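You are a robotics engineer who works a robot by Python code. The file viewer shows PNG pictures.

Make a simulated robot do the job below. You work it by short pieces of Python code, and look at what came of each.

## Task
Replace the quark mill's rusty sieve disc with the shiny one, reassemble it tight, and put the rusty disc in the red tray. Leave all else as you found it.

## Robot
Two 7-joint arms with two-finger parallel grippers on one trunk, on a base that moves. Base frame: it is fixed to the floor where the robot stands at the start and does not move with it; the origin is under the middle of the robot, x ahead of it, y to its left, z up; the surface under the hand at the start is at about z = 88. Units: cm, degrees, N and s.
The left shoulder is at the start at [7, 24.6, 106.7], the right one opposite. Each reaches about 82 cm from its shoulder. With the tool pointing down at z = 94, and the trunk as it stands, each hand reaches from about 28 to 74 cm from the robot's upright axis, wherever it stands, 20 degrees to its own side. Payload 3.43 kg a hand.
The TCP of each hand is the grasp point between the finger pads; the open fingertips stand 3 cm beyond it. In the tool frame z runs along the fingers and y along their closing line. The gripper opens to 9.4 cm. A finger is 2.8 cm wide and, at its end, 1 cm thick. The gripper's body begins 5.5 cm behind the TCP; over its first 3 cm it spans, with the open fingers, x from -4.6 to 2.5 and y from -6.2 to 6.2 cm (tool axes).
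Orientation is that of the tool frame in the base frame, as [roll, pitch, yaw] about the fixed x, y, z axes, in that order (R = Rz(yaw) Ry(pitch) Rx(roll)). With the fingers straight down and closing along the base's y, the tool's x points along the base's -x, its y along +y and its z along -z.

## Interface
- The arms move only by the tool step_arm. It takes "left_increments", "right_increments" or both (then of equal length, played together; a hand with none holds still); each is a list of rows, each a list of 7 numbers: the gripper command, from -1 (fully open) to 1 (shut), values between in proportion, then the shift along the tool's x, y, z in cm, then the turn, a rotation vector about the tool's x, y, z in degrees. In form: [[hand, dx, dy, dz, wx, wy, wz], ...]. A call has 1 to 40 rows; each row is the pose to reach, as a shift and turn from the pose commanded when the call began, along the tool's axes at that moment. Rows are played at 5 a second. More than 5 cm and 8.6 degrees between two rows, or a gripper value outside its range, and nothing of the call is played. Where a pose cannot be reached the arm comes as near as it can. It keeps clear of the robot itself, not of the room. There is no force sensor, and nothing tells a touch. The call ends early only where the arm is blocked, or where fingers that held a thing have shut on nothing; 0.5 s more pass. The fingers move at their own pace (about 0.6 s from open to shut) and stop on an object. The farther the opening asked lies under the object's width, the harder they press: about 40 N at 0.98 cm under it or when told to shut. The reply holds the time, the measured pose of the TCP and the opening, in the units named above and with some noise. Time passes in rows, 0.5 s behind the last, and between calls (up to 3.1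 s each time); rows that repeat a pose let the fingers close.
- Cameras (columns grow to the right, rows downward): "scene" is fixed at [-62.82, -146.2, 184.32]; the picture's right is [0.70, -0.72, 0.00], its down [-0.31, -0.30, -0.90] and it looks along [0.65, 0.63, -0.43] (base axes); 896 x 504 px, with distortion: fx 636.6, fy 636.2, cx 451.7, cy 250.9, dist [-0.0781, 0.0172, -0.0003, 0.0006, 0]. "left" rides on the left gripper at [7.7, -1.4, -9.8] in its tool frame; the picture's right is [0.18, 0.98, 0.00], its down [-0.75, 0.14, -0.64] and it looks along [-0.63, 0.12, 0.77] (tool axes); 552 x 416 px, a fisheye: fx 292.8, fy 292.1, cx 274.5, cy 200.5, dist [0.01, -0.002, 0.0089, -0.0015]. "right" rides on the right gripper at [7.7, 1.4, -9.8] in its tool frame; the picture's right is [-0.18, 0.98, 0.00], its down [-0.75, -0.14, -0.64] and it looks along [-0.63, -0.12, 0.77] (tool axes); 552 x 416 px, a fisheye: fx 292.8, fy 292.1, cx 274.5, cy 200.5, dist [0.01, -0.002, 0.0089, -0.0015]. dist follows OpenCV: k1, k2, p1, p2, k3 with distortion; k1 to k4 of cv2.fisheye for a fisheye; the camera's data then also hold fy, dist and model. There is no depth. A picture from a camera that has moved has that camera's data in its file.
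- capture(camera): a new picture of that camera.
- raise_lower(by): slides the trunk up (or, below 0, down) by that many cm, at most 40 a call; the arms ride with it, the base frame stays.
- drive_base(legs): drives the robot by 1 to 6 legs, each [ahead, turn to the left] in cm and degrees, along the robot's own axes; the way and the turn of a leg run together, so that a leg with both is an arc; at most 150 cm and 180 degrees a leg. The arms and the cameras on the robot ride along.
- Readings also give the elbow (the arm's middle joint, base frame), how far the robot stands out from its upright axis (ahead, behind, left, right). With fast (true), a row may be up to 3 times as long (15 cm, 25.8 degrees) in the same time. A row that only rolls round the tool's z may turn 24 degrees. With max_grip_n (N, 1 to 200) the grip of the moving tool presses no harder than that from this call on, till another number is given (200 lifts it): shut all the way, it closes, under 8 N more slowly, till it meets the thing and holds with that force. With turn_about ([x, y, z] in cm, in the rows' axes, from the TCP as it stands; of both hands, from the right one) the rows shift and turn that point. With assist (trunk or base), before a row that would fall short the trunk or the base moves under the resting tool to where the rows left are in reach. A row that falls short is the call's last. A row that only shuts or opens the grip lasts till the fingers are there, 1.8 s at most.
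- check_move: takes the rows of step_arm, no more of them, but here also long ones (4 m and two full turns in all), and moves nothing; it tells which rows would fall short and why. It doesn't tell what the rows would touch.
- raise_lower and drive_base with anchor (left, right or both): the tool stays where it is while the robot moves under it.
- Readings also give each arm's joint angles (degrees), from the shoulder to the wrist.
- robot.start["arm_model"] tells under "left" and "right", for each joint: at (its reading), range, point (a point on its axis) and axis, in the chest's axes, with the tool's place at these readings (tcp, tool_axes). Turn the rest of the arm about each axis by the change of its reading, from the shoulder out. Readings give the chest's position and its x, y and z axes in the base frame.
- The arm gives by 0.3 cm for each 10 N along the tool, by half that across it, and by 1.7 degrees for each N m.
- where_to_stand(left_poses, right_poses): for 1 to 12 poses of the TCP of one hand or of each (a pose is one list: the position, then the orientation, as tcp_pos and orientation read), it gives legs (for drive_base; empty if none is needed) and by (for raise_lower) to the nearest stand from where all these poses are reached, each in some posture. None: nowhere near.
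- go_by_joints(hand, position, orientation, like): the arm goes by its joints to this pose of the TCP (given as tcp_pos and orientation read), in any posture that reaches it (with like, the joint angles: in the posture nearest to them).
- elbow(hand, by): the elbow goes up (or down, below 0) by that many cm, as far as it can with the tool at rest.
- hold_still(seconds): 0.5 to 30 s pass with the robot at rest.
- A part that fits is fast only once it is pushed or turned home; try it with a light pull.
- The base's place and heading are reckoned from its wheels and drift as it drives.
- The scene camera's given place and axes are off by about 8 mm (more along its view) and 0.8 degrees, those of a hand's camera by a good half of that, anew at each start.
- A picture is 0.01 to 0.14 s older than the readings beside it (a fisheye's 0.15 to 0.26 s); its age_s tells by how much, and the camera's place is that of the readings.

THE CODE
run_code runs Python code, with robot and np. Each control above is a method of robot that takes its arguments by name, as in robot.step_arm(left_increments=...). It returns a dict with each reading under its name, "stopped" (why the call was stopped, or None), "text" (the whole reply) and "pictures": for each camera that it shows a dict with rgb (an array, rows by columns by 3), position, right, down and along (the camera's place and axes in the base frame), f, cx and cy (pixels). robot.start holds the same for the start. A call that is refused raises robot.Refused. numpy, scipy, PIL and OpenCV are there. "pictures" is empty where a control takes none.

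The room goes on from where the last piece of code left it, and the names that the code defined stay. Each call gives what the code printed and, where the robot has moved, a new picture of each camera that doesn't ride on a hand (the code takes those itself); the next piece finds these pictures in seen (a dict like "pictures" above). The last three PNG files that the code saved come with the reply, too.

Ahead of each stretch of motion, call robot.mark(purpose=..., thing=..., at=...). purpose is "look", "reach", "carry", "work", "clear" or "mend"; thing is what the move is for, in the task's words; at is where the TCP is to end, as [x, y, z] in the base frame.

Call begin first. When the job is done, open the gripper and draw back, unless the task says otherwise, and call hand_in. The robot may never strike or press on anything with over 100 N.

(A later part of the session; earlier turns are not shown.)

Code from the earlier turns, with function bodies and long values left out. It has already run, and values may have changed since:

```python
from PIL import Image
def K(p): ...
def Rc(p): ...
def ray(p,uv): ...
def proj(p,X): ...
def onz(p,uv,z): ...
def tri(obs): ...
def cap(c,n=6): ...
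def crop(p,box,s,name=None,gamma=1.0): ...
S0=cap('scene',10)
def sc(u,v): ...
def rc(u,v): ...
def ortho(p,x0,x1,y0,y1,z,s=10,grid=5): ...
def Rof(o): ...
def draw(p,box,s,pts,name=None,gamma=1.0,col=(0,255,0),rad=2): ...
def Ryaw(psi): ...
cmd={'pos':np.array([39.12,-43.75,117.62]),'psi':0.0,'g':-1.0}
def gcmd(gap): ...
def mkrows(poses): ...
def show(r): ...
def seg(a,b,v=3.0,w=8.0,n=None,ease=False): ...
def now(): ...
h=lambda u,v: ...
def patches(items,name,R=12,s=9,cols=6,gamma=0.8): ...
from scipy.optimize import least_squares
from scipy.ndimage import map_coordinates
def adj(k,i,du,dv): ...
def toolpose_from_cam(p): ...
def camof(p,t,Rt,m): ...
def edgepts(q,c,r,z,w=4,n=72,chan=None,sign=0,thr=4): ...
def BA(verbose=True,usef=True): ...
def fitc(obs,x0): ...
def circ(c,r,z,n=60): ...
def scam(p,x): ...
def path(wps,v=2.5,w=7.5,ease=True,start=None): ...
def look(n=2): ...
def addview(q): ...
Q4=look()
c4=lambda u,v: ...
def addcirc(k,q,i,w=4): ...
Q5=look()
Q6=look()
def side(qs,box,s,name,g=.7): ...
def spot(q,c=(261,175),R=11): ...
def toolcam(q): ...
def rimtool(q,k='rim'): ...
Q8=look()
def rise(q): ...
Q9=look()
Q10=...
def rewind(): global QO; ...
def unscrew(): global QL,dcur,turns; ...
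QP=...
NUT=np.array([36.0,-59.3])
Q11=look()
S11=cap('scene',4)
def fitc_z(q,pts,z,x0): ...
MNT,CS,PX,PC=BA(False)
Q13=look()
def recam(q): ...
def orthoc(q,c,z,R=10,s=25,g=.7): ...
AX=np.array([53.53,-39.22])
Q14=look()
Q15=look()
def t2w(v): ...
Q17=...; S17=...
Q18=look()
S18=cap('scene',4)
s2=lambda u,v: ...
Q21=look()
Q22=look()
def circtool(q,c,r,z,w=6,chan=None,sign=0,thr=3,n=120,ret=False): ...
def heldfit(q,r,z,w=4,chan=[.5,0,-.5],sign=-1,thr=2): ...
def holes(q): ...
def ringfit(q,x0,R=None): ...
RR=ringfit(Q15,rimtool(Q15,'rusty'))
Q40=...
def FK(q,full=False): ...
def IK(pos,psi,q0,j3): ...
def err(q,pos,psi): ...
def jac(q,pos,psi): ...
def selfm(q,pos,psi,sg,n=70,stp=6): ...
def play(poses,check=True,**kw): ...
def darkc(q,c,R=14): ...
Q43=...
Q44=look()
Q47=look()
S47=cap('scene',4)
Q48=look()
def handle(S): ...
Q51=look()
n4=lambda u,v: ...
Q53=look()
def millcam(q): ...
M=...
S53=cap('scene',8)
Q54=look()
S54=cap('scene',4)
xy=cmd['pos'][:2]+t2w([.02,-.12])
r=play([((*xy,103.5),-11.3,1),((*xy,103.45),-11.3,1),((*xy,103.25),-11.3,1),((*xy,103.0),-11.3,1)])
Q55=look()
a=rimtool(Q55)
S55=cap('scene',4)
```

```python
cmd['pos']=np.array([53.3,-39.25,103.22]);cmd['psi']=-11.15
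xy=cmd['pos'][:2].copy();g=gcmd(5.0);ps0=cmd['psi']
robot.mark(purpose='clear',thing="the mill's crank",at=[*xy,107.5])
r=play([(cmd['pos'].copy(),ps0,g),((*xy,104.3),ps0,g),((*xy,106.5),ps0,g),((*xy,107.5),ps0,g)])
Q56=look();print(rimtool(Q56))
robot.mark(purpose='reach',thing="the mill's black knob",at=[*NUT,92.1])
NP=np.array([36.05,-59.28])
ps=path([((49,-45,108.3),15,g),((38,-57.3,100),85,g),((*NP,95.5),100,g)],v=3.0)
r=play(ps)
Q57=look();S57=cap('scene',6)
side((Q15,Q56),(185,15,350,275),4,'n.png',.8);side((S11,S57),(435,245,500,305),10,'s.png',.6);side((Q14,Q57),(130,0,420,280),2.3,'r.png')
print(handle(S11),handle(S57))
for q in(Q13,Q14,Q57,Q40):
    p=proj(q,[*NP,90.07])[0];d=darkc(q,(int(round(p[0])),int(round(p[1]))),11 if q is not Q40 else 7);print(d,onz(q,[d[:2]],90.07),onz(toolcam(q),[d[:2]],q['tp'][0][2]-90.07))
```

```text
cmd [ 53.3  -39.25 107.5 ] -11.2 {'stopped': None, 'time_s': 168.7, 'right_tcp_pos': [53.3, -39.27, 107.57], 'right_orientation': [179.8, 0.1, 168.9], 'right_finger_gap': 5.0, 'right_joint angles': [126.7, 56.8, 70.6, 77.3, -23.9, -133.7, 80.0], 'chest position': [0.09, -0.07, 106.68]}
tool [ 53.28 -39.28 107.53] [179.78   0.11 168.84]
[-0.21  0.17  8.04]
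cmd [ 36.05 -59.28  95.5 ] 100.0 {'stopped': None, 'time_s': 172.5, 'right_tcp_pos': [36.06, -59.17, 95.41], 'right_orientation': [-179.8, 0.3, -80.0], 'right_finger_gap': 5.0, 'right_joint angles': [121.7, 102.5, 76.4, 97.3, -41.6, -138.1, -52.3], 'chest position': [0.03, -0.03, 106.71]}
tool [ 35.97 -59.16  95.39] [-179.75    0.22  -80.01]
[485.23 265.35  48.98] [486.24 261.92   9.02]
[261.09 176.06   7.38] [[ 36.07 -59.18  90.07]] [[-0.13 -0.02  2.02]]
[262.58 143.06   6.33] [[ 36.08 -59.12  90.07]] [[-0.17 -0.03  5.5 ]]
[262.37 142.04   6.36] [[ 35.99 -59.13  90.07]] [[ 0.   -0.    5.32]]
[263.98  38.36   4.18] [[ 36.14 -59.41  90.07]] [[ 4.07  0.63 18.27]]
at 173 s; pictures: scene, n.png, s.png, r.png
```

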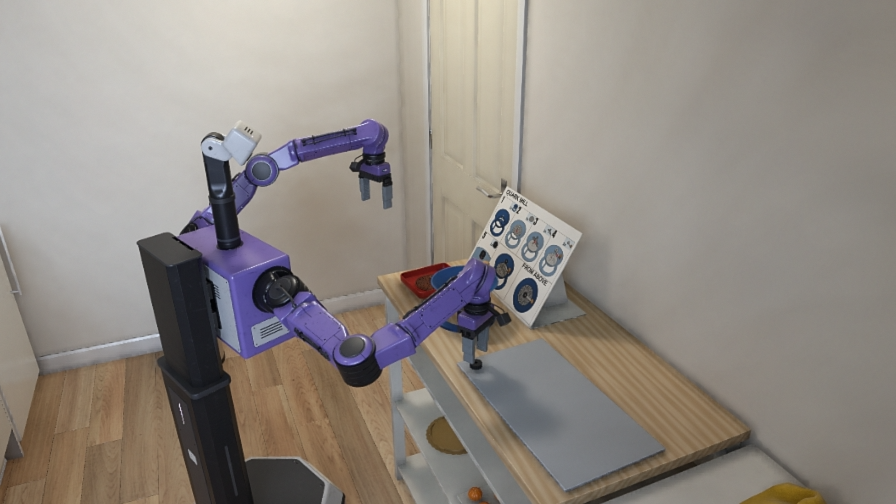

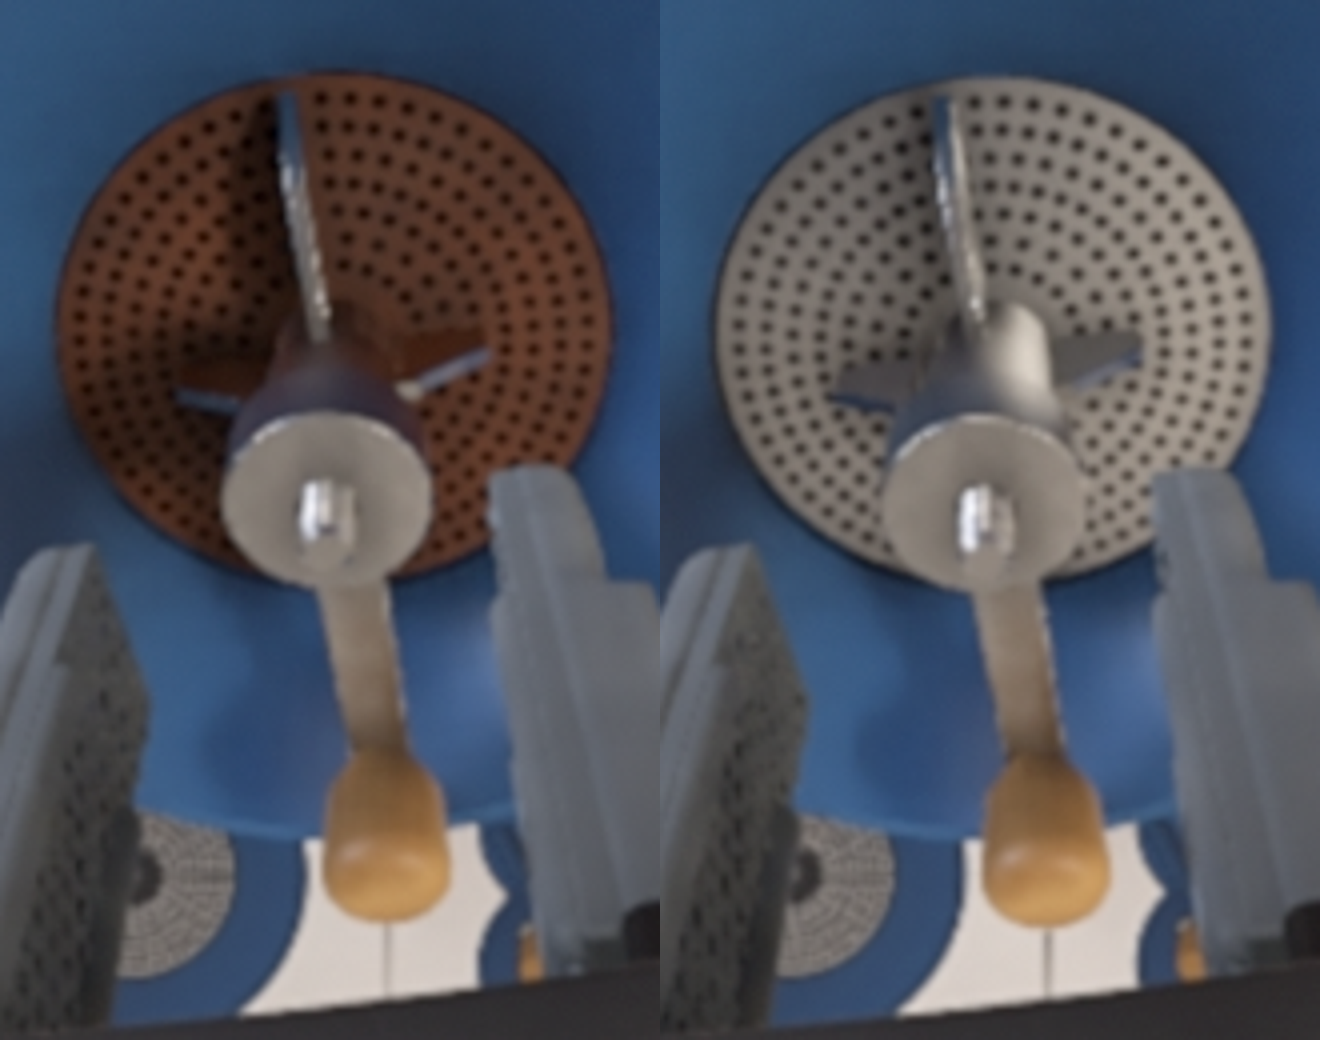

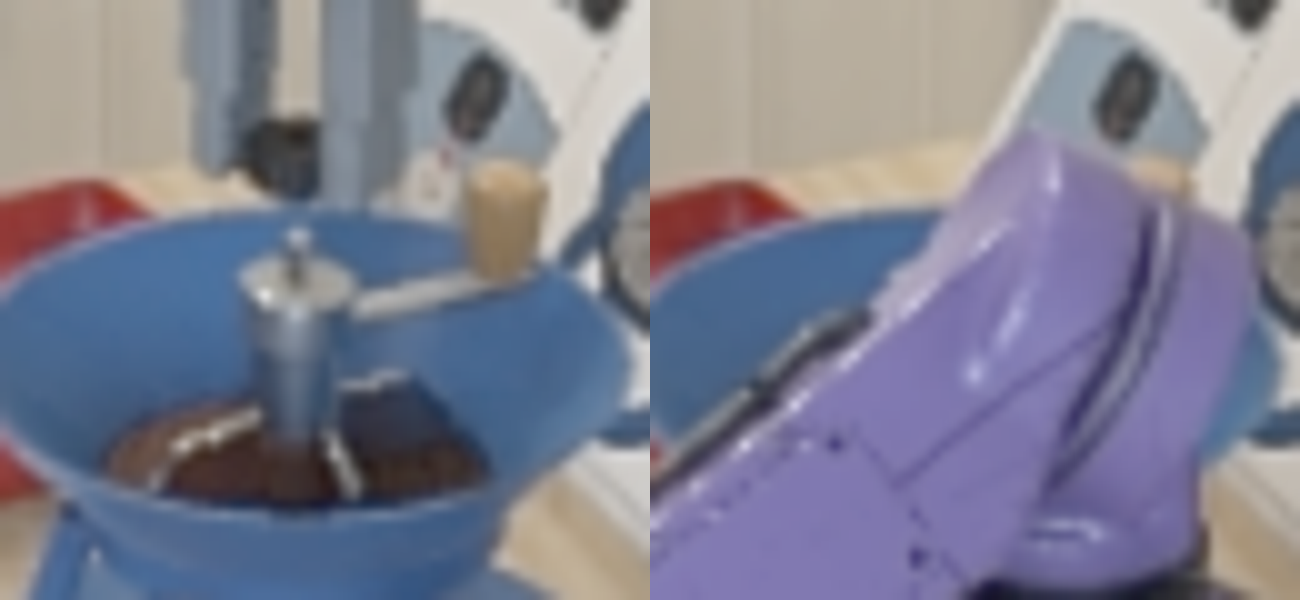

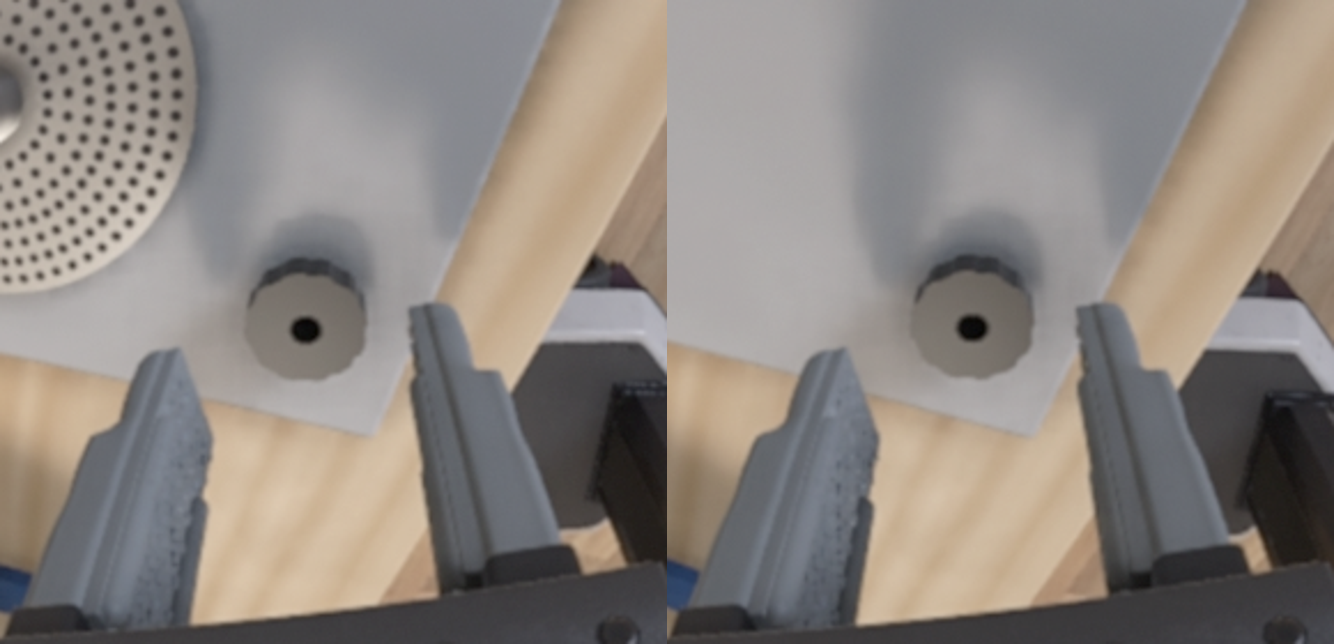

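```python
xy=cmd['pos'][:2]+t2w([.04,0])
r=play(seg(now(),((*xy,92.12),100,gcmd(4.2)),n=4,ease=True)+[((*xy,92.12),100,1)],max_grip_n=200)
Q58=look(4)
def nutfit(q,ref=None):
    tc=toolcam(q);pts=edgepts(tc,[0,0],1.52,1.9,w=5,n=144,thr=2)
    return pts
print(darkc(Q13,(261,176)),darkc(Q58,(261,176)))
from scipy.ndimage import gaussian_filter as gf
def simfit(qa,qb,c=(261,172)):
    A=gf(qa['rgbf'].mean(2),.8);B=gf(qb['rgbf'].mean(2),.8)
    yy,xx=np.mgrid[130:206,238:286];m=np.hypot(xx-c[0],(yy-c[1]+3))<36;X=xx[m]-c[0];Y=yy[m]-c[1];a=A[yy[m],xx[m]]
    f=lambda x:map_coordinates(B,[c[1]+x[1]+x[2]*Y,c[0]+x[0]+x[2]*X],order=3)*x[3]+x[4]-a
    return least_squares(f,[0,0,1,1,0],x_scale=[1,1,.03,.1,10],loss='soft_l1',f_scale=3).x
np.set_printoptions(precision=3)
print(simfit(Q13,Q58))
side((Q13,Q58),(200,110,320,240),5.5,'n.png',.8)
```

```text
cmd [ 36.06 -59.32  92.12] 100.0 {'stopped': None, 'time_s': 174.2, 'right_tcp_pos': [36.02, -59.29, 92.08], 'right_orientation': [-179.8, 0.3, -80.0], 'right_finger_gap': 3.08, 'right_joint angles': [122.2, 104.2, 71.2, 98.2, -48.5, -130.0, -58.2], 'chest position': [0.01, -0.03, 106.71]}
tool [ 36.04 -59.24  91.99] [-179.83    0.23  -80.07]
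[261.09 176.06   7.38] [260.54 176.76   7.44]
[-0.388  0.644  1.008  1.063  0.873]
at 174 s; pictures: scene, n.png
```

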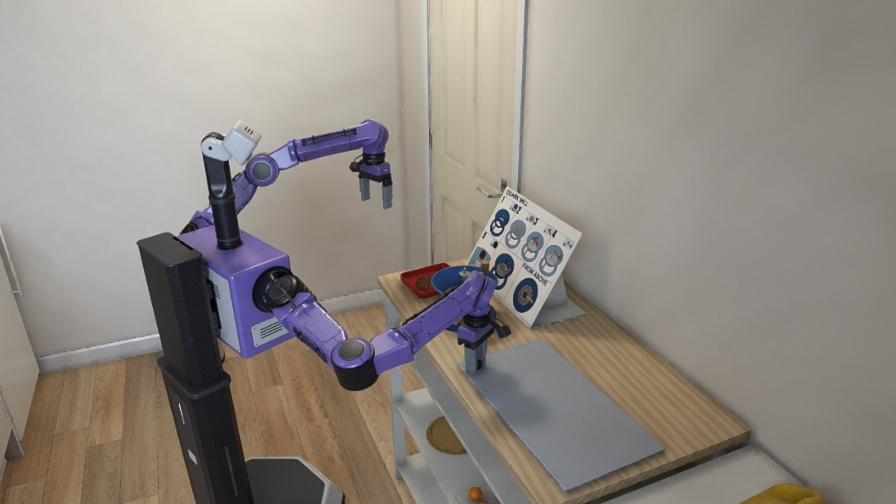

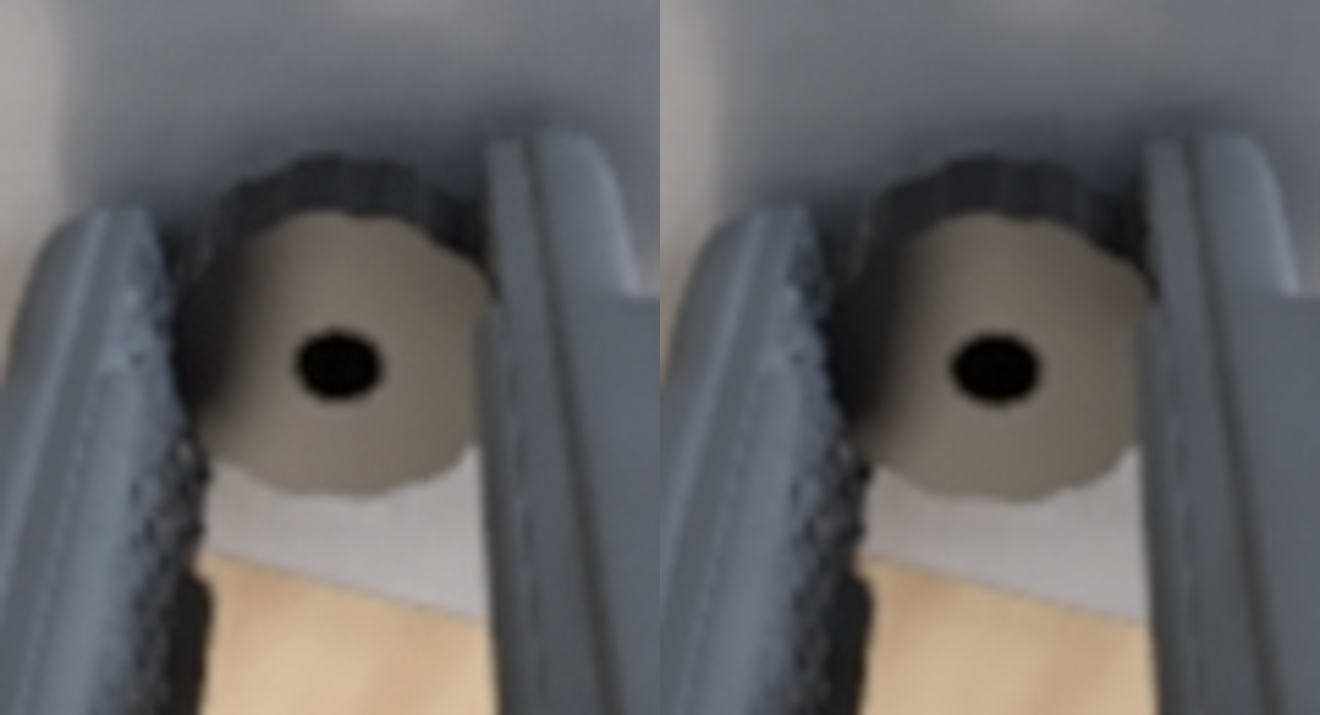

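```python
robot.mark(purpose='carry',thing="the mill's black knob, onto the spindle",at=[*AX,105.6])
xy=cmd['pos'][:2].copy();A2=np.array([53.55,-39.22])
ps=path([((*xy,94.3),100,1),((42.5,-56,99),118,1),((49,-47,107.3),160,1),((*A2,108.0),193,1),((*A2,107.1),195,1)],v=3.0)
t=robot.check_move(right_increments=mkrows(ps+[((*A2,105.5),195,1),((*A2,105.5),100,1),((*A2,105.5),0,1),((*A2,105.5),-90,1),((*A2,105.5),-165,1)]))['text'];print(len(ps),t)
r=play(ps)
Q59=look();a=rimtool(Q59);print(a,ringfit(Q59,a+[0,0,4.12],RR),darkc(Q59,(261,176)));S59=cap('scene',4);print(handle(S59))
side((Q11,Q59),(185,15,350,275),4,'n.png',.8)
```

```text
17 every row is in reach
cmd [ 53.55 -39.22 107.1 ] 195.0 {'stopped': None, 'time_s': 178.1, 'right_tcp_pos': [53.61, -39.28, 107.13], 'right_orientation': [-179.7, -0.2, 14.7], 'right_finger_gap': 3.08, 'right_joint angles': [113.9, 57.9, 88.3, 77.2, -24.6, -143.4, -117.5], 'chest position': [0.04, -0.03, 106.76]}
tool [ 53.569 -39.288 107.106] [-179.708   -0.231   14.68 ]
[-0.142 -0.012  7.836] (array([-0.117, -0.046, 11.967]), np.int64(45)) [260.357 176.827   7.674]
[485.107 264.928  52.025]
at 178 s; pictures: scene, n.png
```

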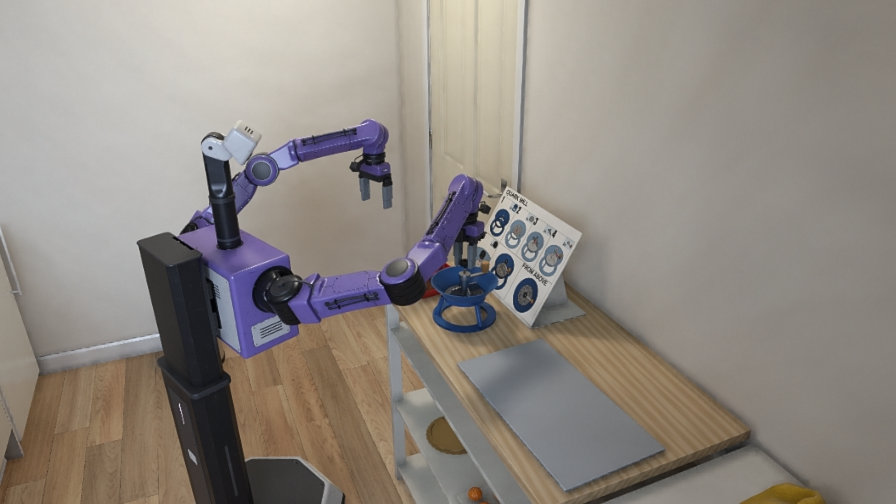

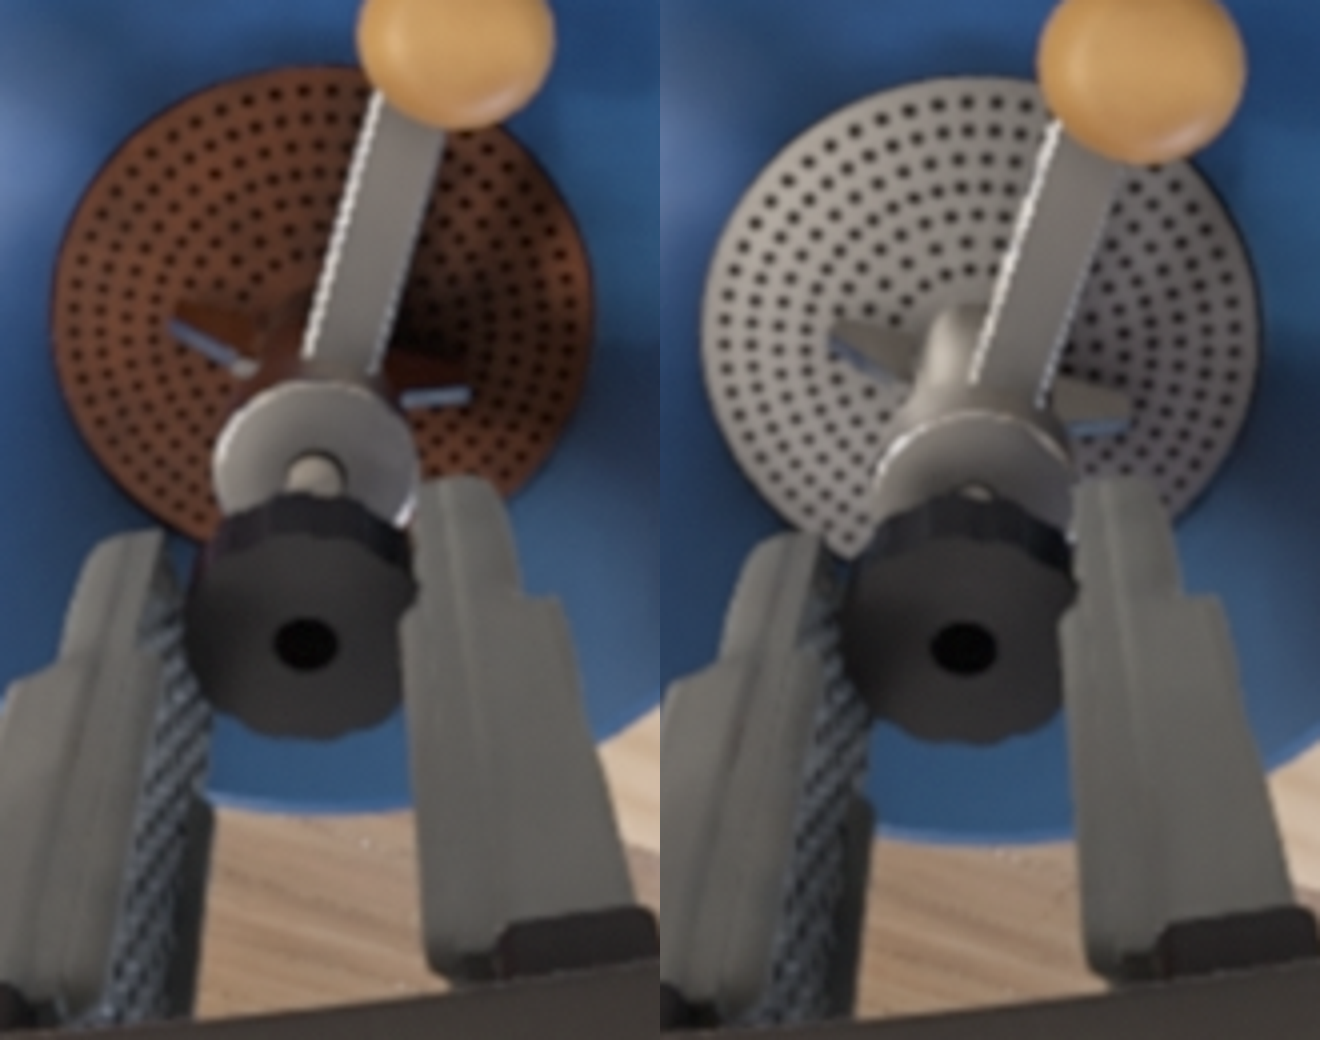

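```python
xy=cmd['pos'][:2]+t2w([-.12,.03])
r=play([((*xy,106.85),195,1),((*xy,106.65),195,1)])
Q60=look();a=rimtool(Q60);print(a)
e=a[:2]-[-.02,-.03]
assert np.hypot(*e)<.15
xy=cmd['pos'][:2]+t2w(e)
r=play([((*xy,z),195,1) for z in(106.5,106.25,106.0,105.75,105.5)])
Q61=look();a=rimtool(Q61);print(a,darkc(Q61,(261,176)),r['chest axes'])
side((QP,Q61),(185,15,350,275),4,'n.png',.7)
```

```text
cmd [ 53.44 -39.28 106.65] 195.0 {'stopped': None, 'time_s': 178.9, 'right_tcp_pos': [53.48, -39.38, 106.82], 'right_orientation': [-179.7, -0.2, 14.7], 'right_finger_gap': 3.08, 'right_joint angles': [113.4, 58.6, 88.4, 78.1, -25.4, -142.6, -117.8], 'chest position': [0.02, -0.03, 106.76]}
tool [ 53.485 -39.345 106.715] [-179.725   -0.232   14.671]
[ 0.017 -0.036  7.244]
cmd [ 53.48 -39.26 105.5 ] 195.0 {'stopped': None, 'time_s': 180.3, 'right_tcp_pos': [53.48, -39.26, 105.4], 'right_orientation': [-179.7, -0.1, 14.7], 'right_finger_gap': 3.08, 'right_joint angles': [111.8, 59.3, 88.9, 79.3, -27.4, -140.5, -119.0], 'chest position': [0.01, -0.01, 106.75]}
tool [ 53.465 -39.206 105.433] [-179.694   -0.13    14.701]
[-0.003  0.003  6.148] [260.426 176.781   7.632] [[1.0, 0.0, 0.0], [0.0, 1.0, 0.0], [0.0, 0.0, 1.0]]
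at 180 s; pictures: scene, n.png
```

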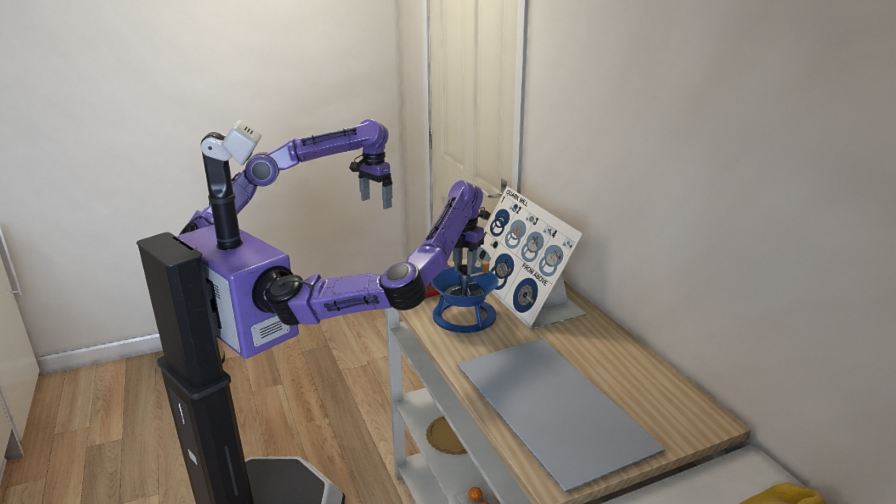

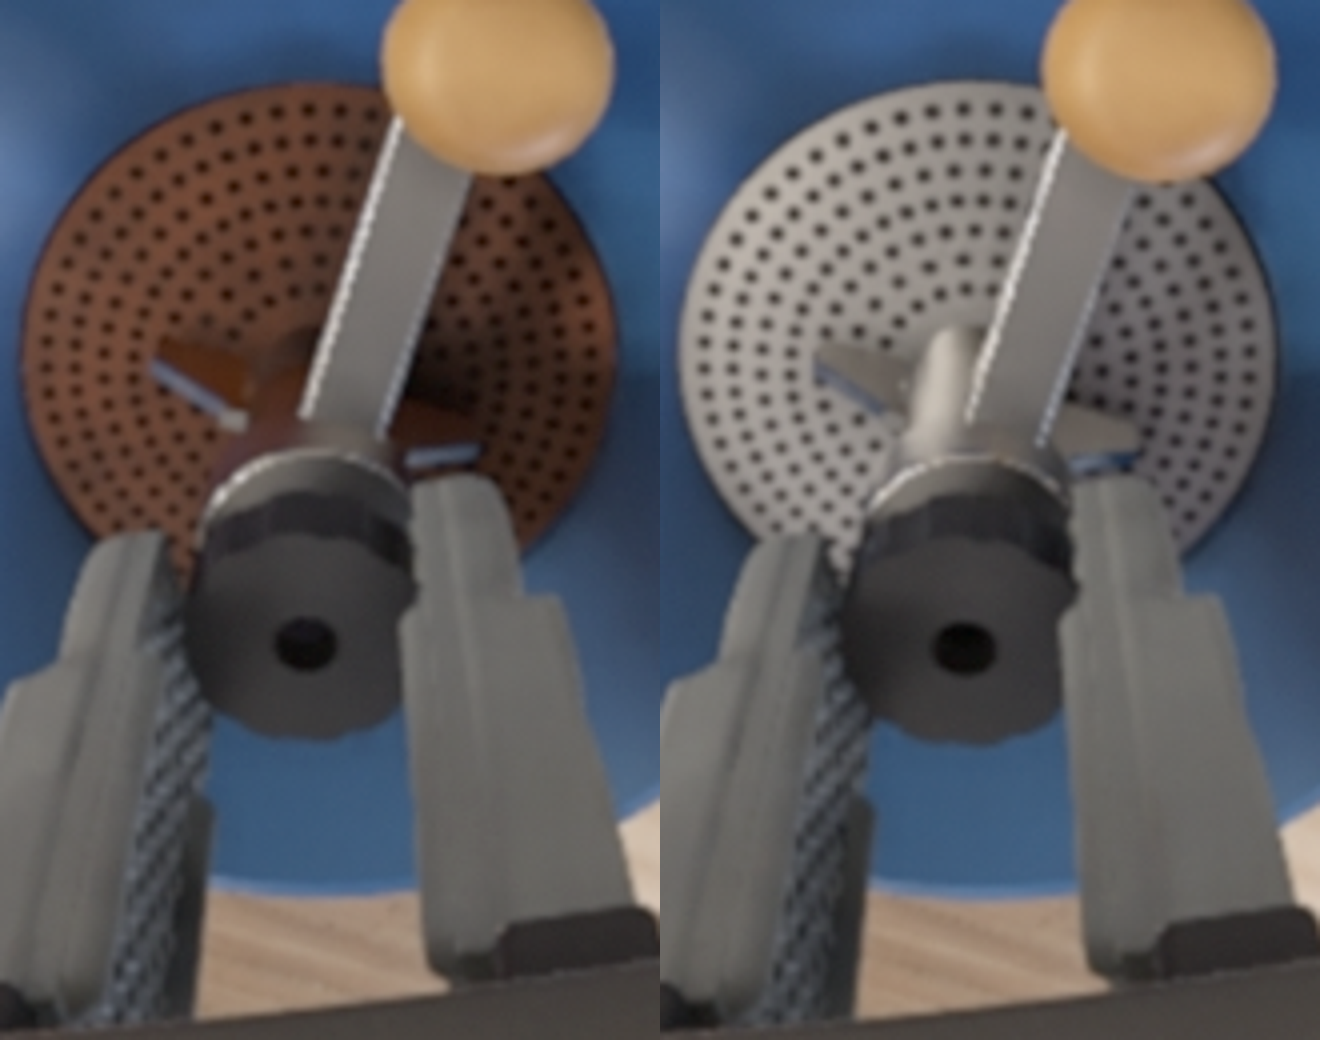

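```python
A3=cmd['pos'][:2].copy()+[.02,.01]
robot.mark(purpose='work',thing="screw the mill's black knob tight",at=[*A3,105.05])
a0=((*A3,105.33),190,1)
r=play([a0]+seg(a0,((*A3,105.22),-165,1),w=15))
Q62=look();a=rimtool(Q62);print(a,darkc(Q62,(261,176)),r['chest axes']);S62=cap('scene',3);print(handle(S62))
side((Q61,Q62),(185,15,350,275),4,'n.png',.7)
```

```text
cmd [ 53.5  -39.25 105.22] -165.0 {'stopped': None, 'time_s': 185.9, 'right_tcp_pos': [53.47, -39.22, 105.25], 'right_orientation': [-179.7, -0.6, 14.8], 'right_finger_gap': 3.07, 'right_joint angles': [154.2, 8.0, -15.8, 79.7, 25.8, -86.9, 172.6], 'chest position': [-0.0, -0.01, 106.72]}
tool [ 53.467 -39.236 105.247] [-179.707   -0.536   14.787]
[-0.036  0.049  5.887] [261.    176.     16.361] [[1.0, 0.0, 0.0001], [0.0, 1.0, 0.0], [-0.0001, 0.0, 1.0]]
[485.272 265.165  48.9  ]
at 186 s; pictures: scene, n.png
```

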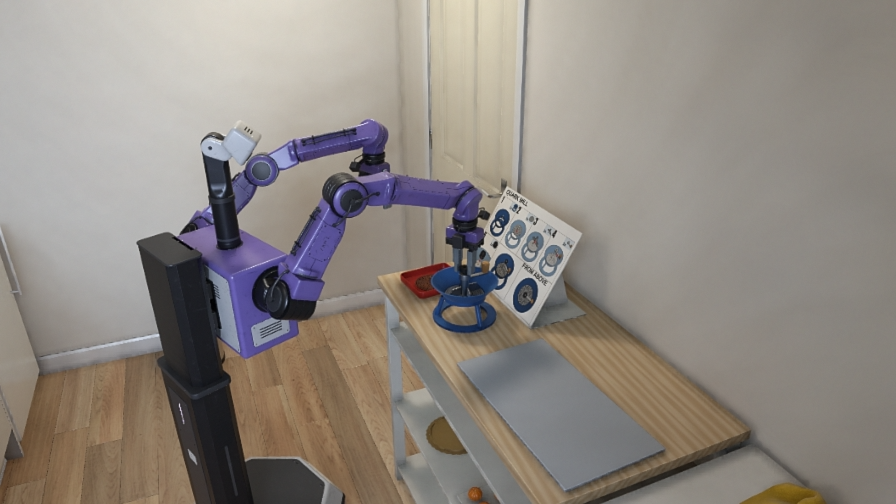

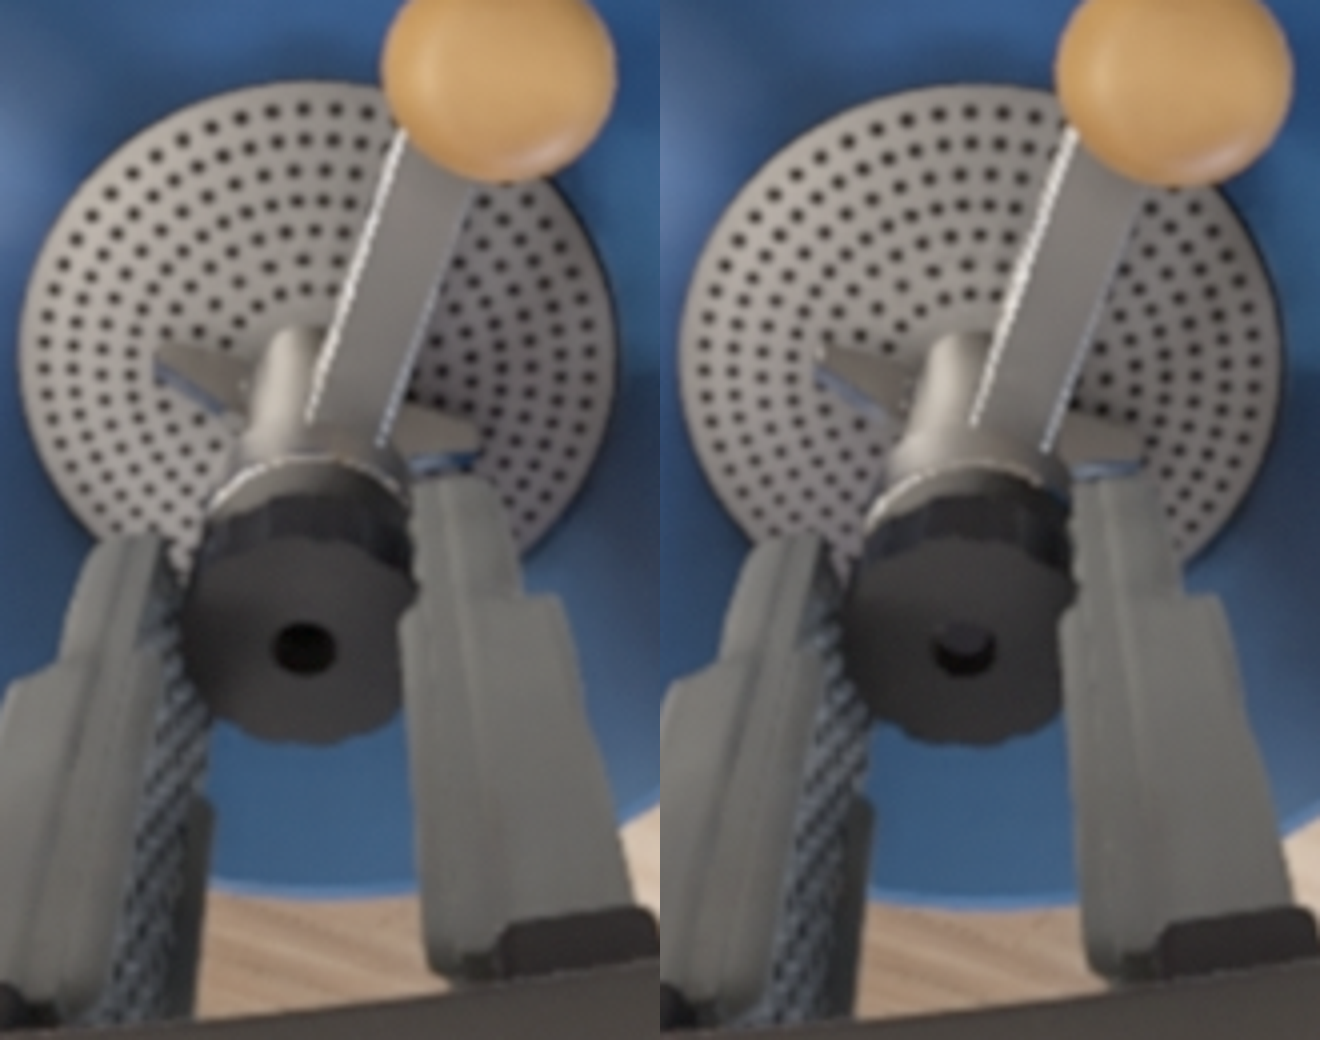

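```python
def rewindcw(z):
    go=gcmd(4.4)
    r=play([(cmd['pos'].copy(),cmd['psi'],go)]+seg((cmd['pos'].copy(),cmd['psi'],go),((*A3,z),195,go),w=21))
    return r
A3=np.array([53.51,-39.22])
r=rewindcw(105.4)
Q63=look();a=rimtool(Q63);print(a)
side((Q62,Q63,QO),(215,115,305,210),5,'n.png',.55)
```

```text
cmd [ 53.51 -39.22 105.4 ] 195.0 {'stopped': None, 'time_s': 190.6, 'right_tcp_pos': [53.49, -39.29, 105.39], 'right_orientation': [-179.9, 0.0, 14.9], 'right_finger_gap': 4.37, 'right_joint angles': [130.9, 56.5, 61.2, 79.4, -26.2, -124.9, -132.0], 'chest position': [0.03, -0.03, 106.74]}
tool [ 53.464 -39.301 105.421] [-179.897   -0.04    14.887]
[ 0.029 -0.036  5.956]
at 191 s; pictures: scene, n.png
```

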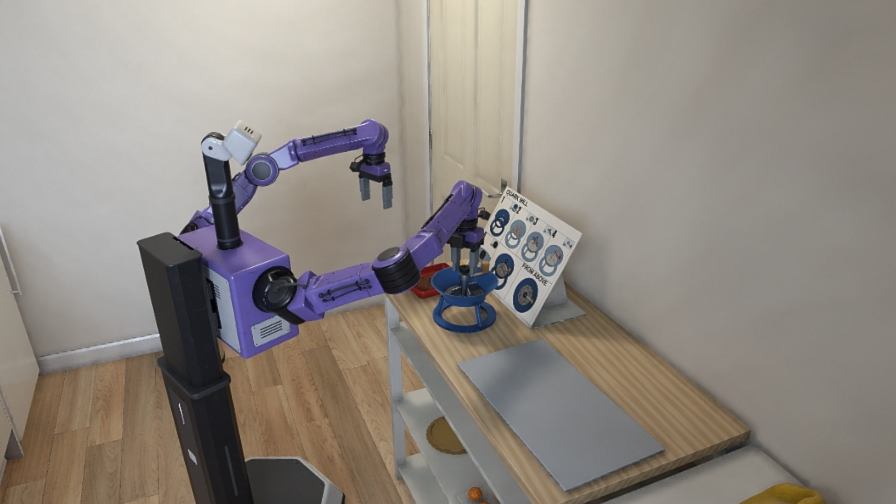

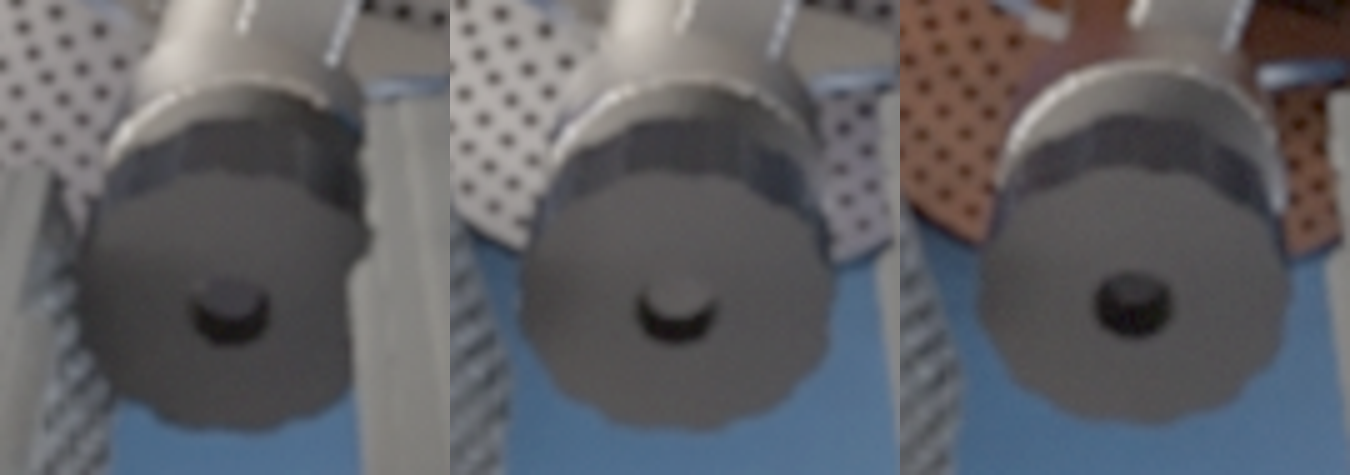

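```python
def nutrise(q):
    a=rimtool(q);tc=toolcam(q)
    pts=edgepts(tc,a[:2],1.52,1.9,w=6,n=180,chan=[-.5,0,.5],sign=1,thr=2.5)
    P=onz(tc,pts,1.9)[:,:2]-a[:2];ang=np.degrees(np.arctan2(P[:,1],-P[:,0]));pts=pts[np.abs(ang)<30]
    z=least_squares(lambda z:np.hypot(*(onz(tc,pts,z[0])[:,:2]-a[:2]).T)-1.52,[1.9]).x[0]
    return a[2]-z
N0=nutrise(Q5)
print('ref',[round(nutrise(q)-N0,3) for q in(Q4,Q6,Q8,Q9,Q10,QP,QO)],'now',[round(nutrise(q)-N0,3) for q in(Q61,Q62,Q63)])
def screw(deg,z0,w=18):
    a=((*A3,z0-.03),cmd['psi'],1)
    rows=([a] if cmd['g']<1 else [])+seg(a,((*A3,z0-.03-.125*deg/360),cmd['psi']-deg,1),w=w)
    if cmd['g']<1: rows[0]=(cmd['pos'].copy(),cmd['psi'],1)
    r=play(rows);q=look();print('rise',nutrise(q)-N0,rimtool(q));return r,q
rs=nutrise(Q63)-N0
for k in range(2):
    if rs<.18: break
    r,Q64=screw(355,cmd['pos'][2]);rs=nutrise(Q64)-N0
    r=rewindcw(105.13+rs);Q65=look();rs2=nutrise(Q65)-N0;print('open',rs2);rs=(rs+rs2)/2
S65=cap('scene',3);print(handle(S65))
side((Q10,Q64,Q65),(215,115,305,210),5,'n.png',.55)
```

```text
ref [np.float64(0.004), np.float64(0.017), np.float64(0.104), np.float64(0.122), np.float64(0.076), np.float64(0.477), np.float64(0.437)] now [np.float64(0.495), np.float64(0.219), np.float64(0.325)]
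cmd [ 53.51 -39.22 105.25] -160.0 {'stopped': None, 'time_s': 195.7, 'right_tcp_pos': [53.45, -39.28, 105.2], 'right_orientation': [180.0, -0.3, 19.7], 'right_finger_gap': 3.08, 'right_joint angles': [151.6, 0.5, -23.8, 80.0, 36.9, -87.4, 161.1], 'chest position': [0.02, -0.04, 106.74]}
tool [ 53.453 -39.275 105.218] [-179.993   -0.392   19.707]
rise 0.1087040213529491 [-0.033 -0.006  5.818]
cmd [ 53.51 -39.22 105.24] 195.0 {'stopped': None, 'time_s': 200.2, 'right_tcp_pos': [53.45, -39.39, 105.15], 'right_orientation': [-179.8, -0.2, 14.8], 'right_finger_gap': 4.35, 'right_joint angles': [134.8, 55.4, 55.1, 79.6, -25.7, -121.0, -135.0], 'chest position': [0.03, -0.03, 106.71]}
tool [ 53.486 -39.361 105.176] [-179.86    -0.249   14.745]
open 0.1604416524612935
[485.168 265.293  49.922]
at 200 s; pictures: scene, n.png
```

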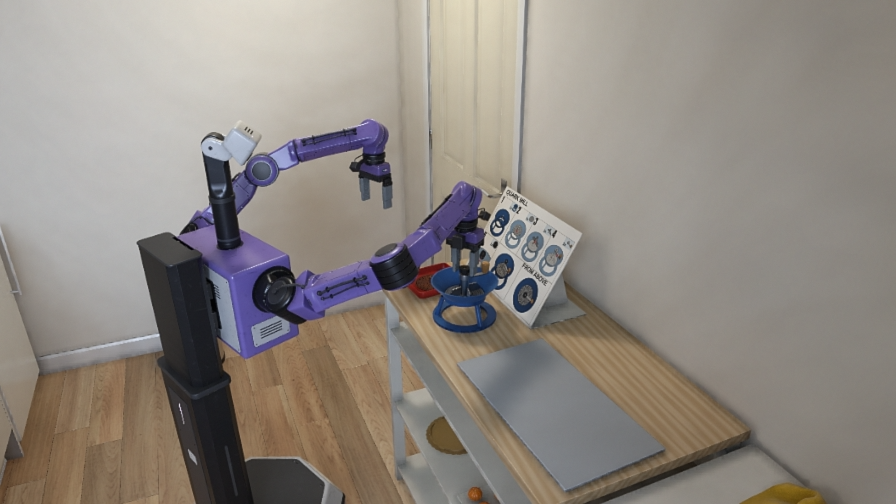

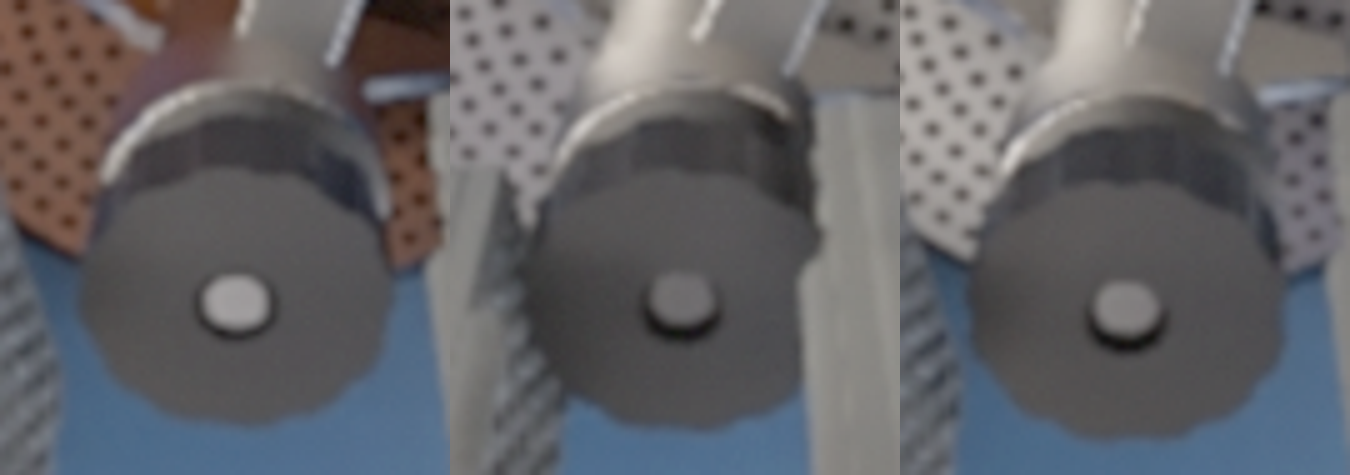

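```python
def tipoff(q):
    a=rimtool(q);c=proj(toolcam(q),[a[0],a[1],a[2]-3.89])[0];g=q['rgbf'].mean(2)
    yy,xx=np.mgrid[int(c[1])-12:int(c[1])+14,int(c[0])-13:int(c[0])+14];I=g[yy,xx]
    sg=lambda d:1/(1+np.exp(d/.55))
    def f(x):
        d1=np.hypot(xx-x[0],(yy-x[1])/.83)-x[4];d2=np.hypot(xx-x[0],(yy-x[1]-x[2])/.83)-x[5]
        bg=x[6]+x[7]*(xx-c[0])+x[8]*(yy-c[1]);m=bg*(1-sg(d2))+x[9]*sg(d2)
        return (m*(1-sg(d1))+x[3]*sg(d1)-I).ravel()
    x=least_squares(f,[c[0],c[1],0.5,I[12,13],6,8.1,np.median(I),0,0,10],bounds=([0,0,-5,0,5,7.5,0,-9,-9,0],[999,999,6,255,7,8.8,255,9,9,25])).x
    return x[[2,3,4,5]]
for n,q in(('0',Q4),('0',Q5),('.07',Q6),('.9',Q8),('1',Q9),('1',Q10),('now+1',Q63),('now',Q64),('now',Q65)):print(n,tipoff(q))
```

```text
0 [ -0.166 121.927   6.293   8.8  ]
0 [  0.074 109.692   6.28    8.8  ]
.07 [  0.174 114.727   6.202   8.698]
.9 [ 0.827 90.426  6.3    8.52 ]
1 [ 1.044 97.902  6.283  8.474]
1 [  1.062 106.347   6.273   8.586]
now+1 [ 4.301 37.343  6.694  8.121]
now [ 2.473 55.203  6.407  8.33 ]
now [ 2.611 73.539  6.336  8.261]
at 200 s; pictures: none, as the robot has not moved
```

```python
A3=np.array([53.54,-39.18])
rows=[((*A3,105.38),195,gcmd(4.0)),((*A3,105.38),195,1)]
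r=play(rows+seg(((*A3,105.36),195,1),((*A3,105.24),-160,1),w=18))
Q66=look();print(rimtool(Q66),tipoff(Q66));S66=cap('scene',3);print(handle(S66))
r=rewindcw(105.3);Q67=look();print(rimtool(Q67),tipoff(Q67))
side((Q10,Q66,Q67),(215,115,305,210),5,'n.png',.55)
```

```text
cmd [ 53.54 -39.18 105.24] -160.0 {'stopped': None, 'time_s': 205.4, 'right_tcp_pos': [53.48, -39.34, 105.12], 'right_orientation': [-180.0, -0.4, 19.8], 'right_finger_gap': 3.01, 'right_joint angles': [150.8, -0.9, -25.5, 80.0, 39.3, -87.6, 159.7], 'chest position': [0.02, -0.03, 106.74]}
tool [ 53.472 -39.245 105.098] [-179.979   -0.441   19.741]
[-0.067  0.002  5.651] [ 1.197 87.169  6.411  8.643]
[485.212 265.141  48.811]
cmd [ 53.54 -39.18 105.3 ] 195.0 {'stopped': None, 'time_s': 209.9, 'right_tcp_pos': [53.53, -39.27, 105.29], 'right_orientation': [-179.9, -0.3, 15.0], 'right_finger_gap': 4.4, 'right_joint angles': [134.0, 55.6, 56.1, 79.7, -26.1, -121.4, -134.8], 'chest position': [0.01, -0.04, 106.64]}
tool [ 53.535 -39.314 105.269] [-179.914   -0.315   14.977]
[-0.087 -0.051  5.768] [  1.082 103.044   6.328   8.586]
at 210 s; pictures: scene, n.png
```

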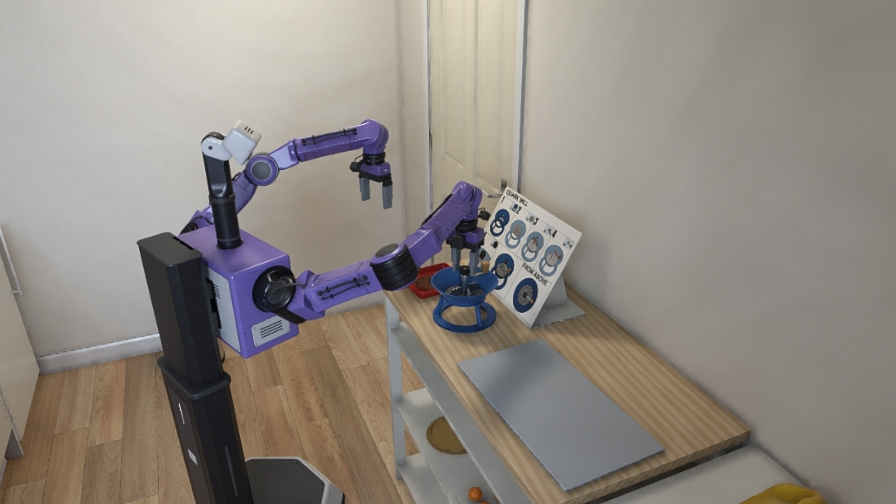

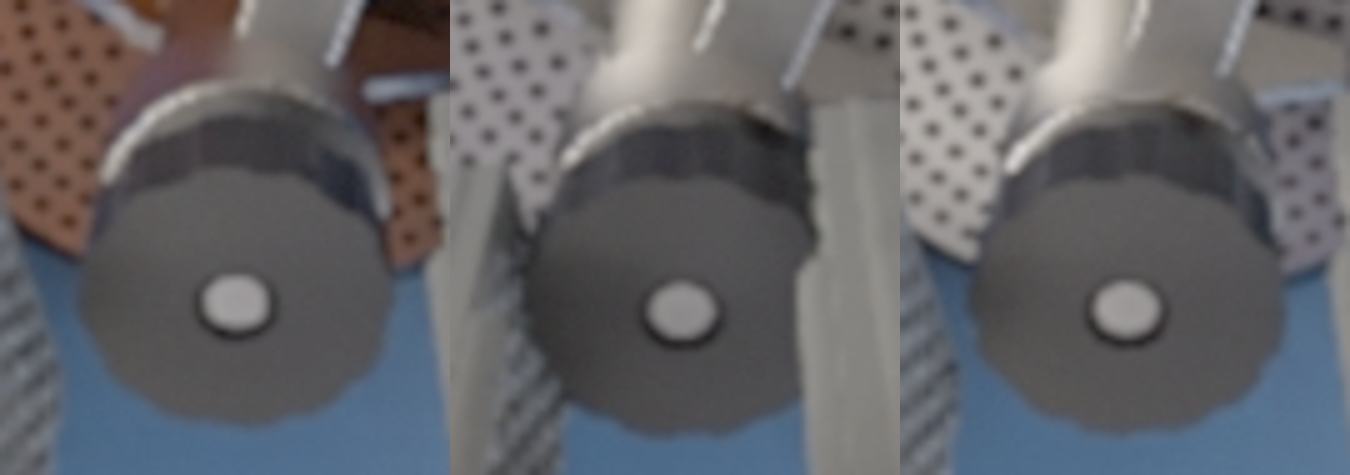

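```python
A3=np.array([53.53,-39.17])
go=gcmd(4.4)
rows=[((*A3,105.35),210,go),((*A3,105.42),225,go),((*A3,105.42),225,1)]
r=play(rows+seg(((*A3,105.42),225,1),((*A3,105.33),-80,1),w=17))
def lobes(q):
    a=rimtool(q);tc=toolcam(q);z=a[2]-3.76
    pts=edgepts(tc,a[:2],1.52,z,w=4,n=240,chan=[-.5,0,.5],sign=1,thr=2.5)
    P=onz(tc,pts,z)[:,:2]-a[:2];ang=np.arctan2(P[:,1],-P[:,0]);rr=np.hypot(*P.T);m=np.abs(ang)<np.radians(50);ang=ang[m];rr=rr[m]
    A=np.c_[np.ones(len(ang)),np.cos(ang),np.sin(ang),np.cos(12*ang),np.sin(12*ang)];c=np.linalg.lstsq(A,rr,rcond=None)[0]
    return np.degrees(np.arctan2(c[4],c[3]))/12,np.hypot(c[3],c[4])
def state():
    q=look(3);S=cap('scene',3);print('rim',rimtool(q),'tip',tipoff(q),'lobes',lobes(q),'handle',handle(S));return q,S
Q68,S68=state()
side((Q67,Q68),(200,100,320,220),5.5,'n.png',.55);side((S0,S68),(425,240,505,340),8,'s.png')
```

```text
cmd [ 53.53 -39.17 105.33] -80.0 {'stopped': None, 'time_s': 215.2, 'right_tcp_pos': [53.57, -39.39, 105.22], 'right_orientation': [179.9, -0.1, 99.6], 'right_finger_gap': 2.99, 'right_joint angles': [155.4, 13.3, -9.9, 79.7, 17.4, -87.4, 93.6], 'chest position': [0.0, -0.05, 106.73]}
tool [ 53.595 -39.306 105.25 ] [179.811  -0.097  99.573]
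rim [ 0.02  -0.013  5.88 ] tip [ 0.81  64.757  6.287  8.366] lobes (np.float64(9.609902636188027), np.float64(0.0323036225328767)) handle [484.842 264.085  46.767]
at 215 s; pictures: scene, n.png, s.png
```

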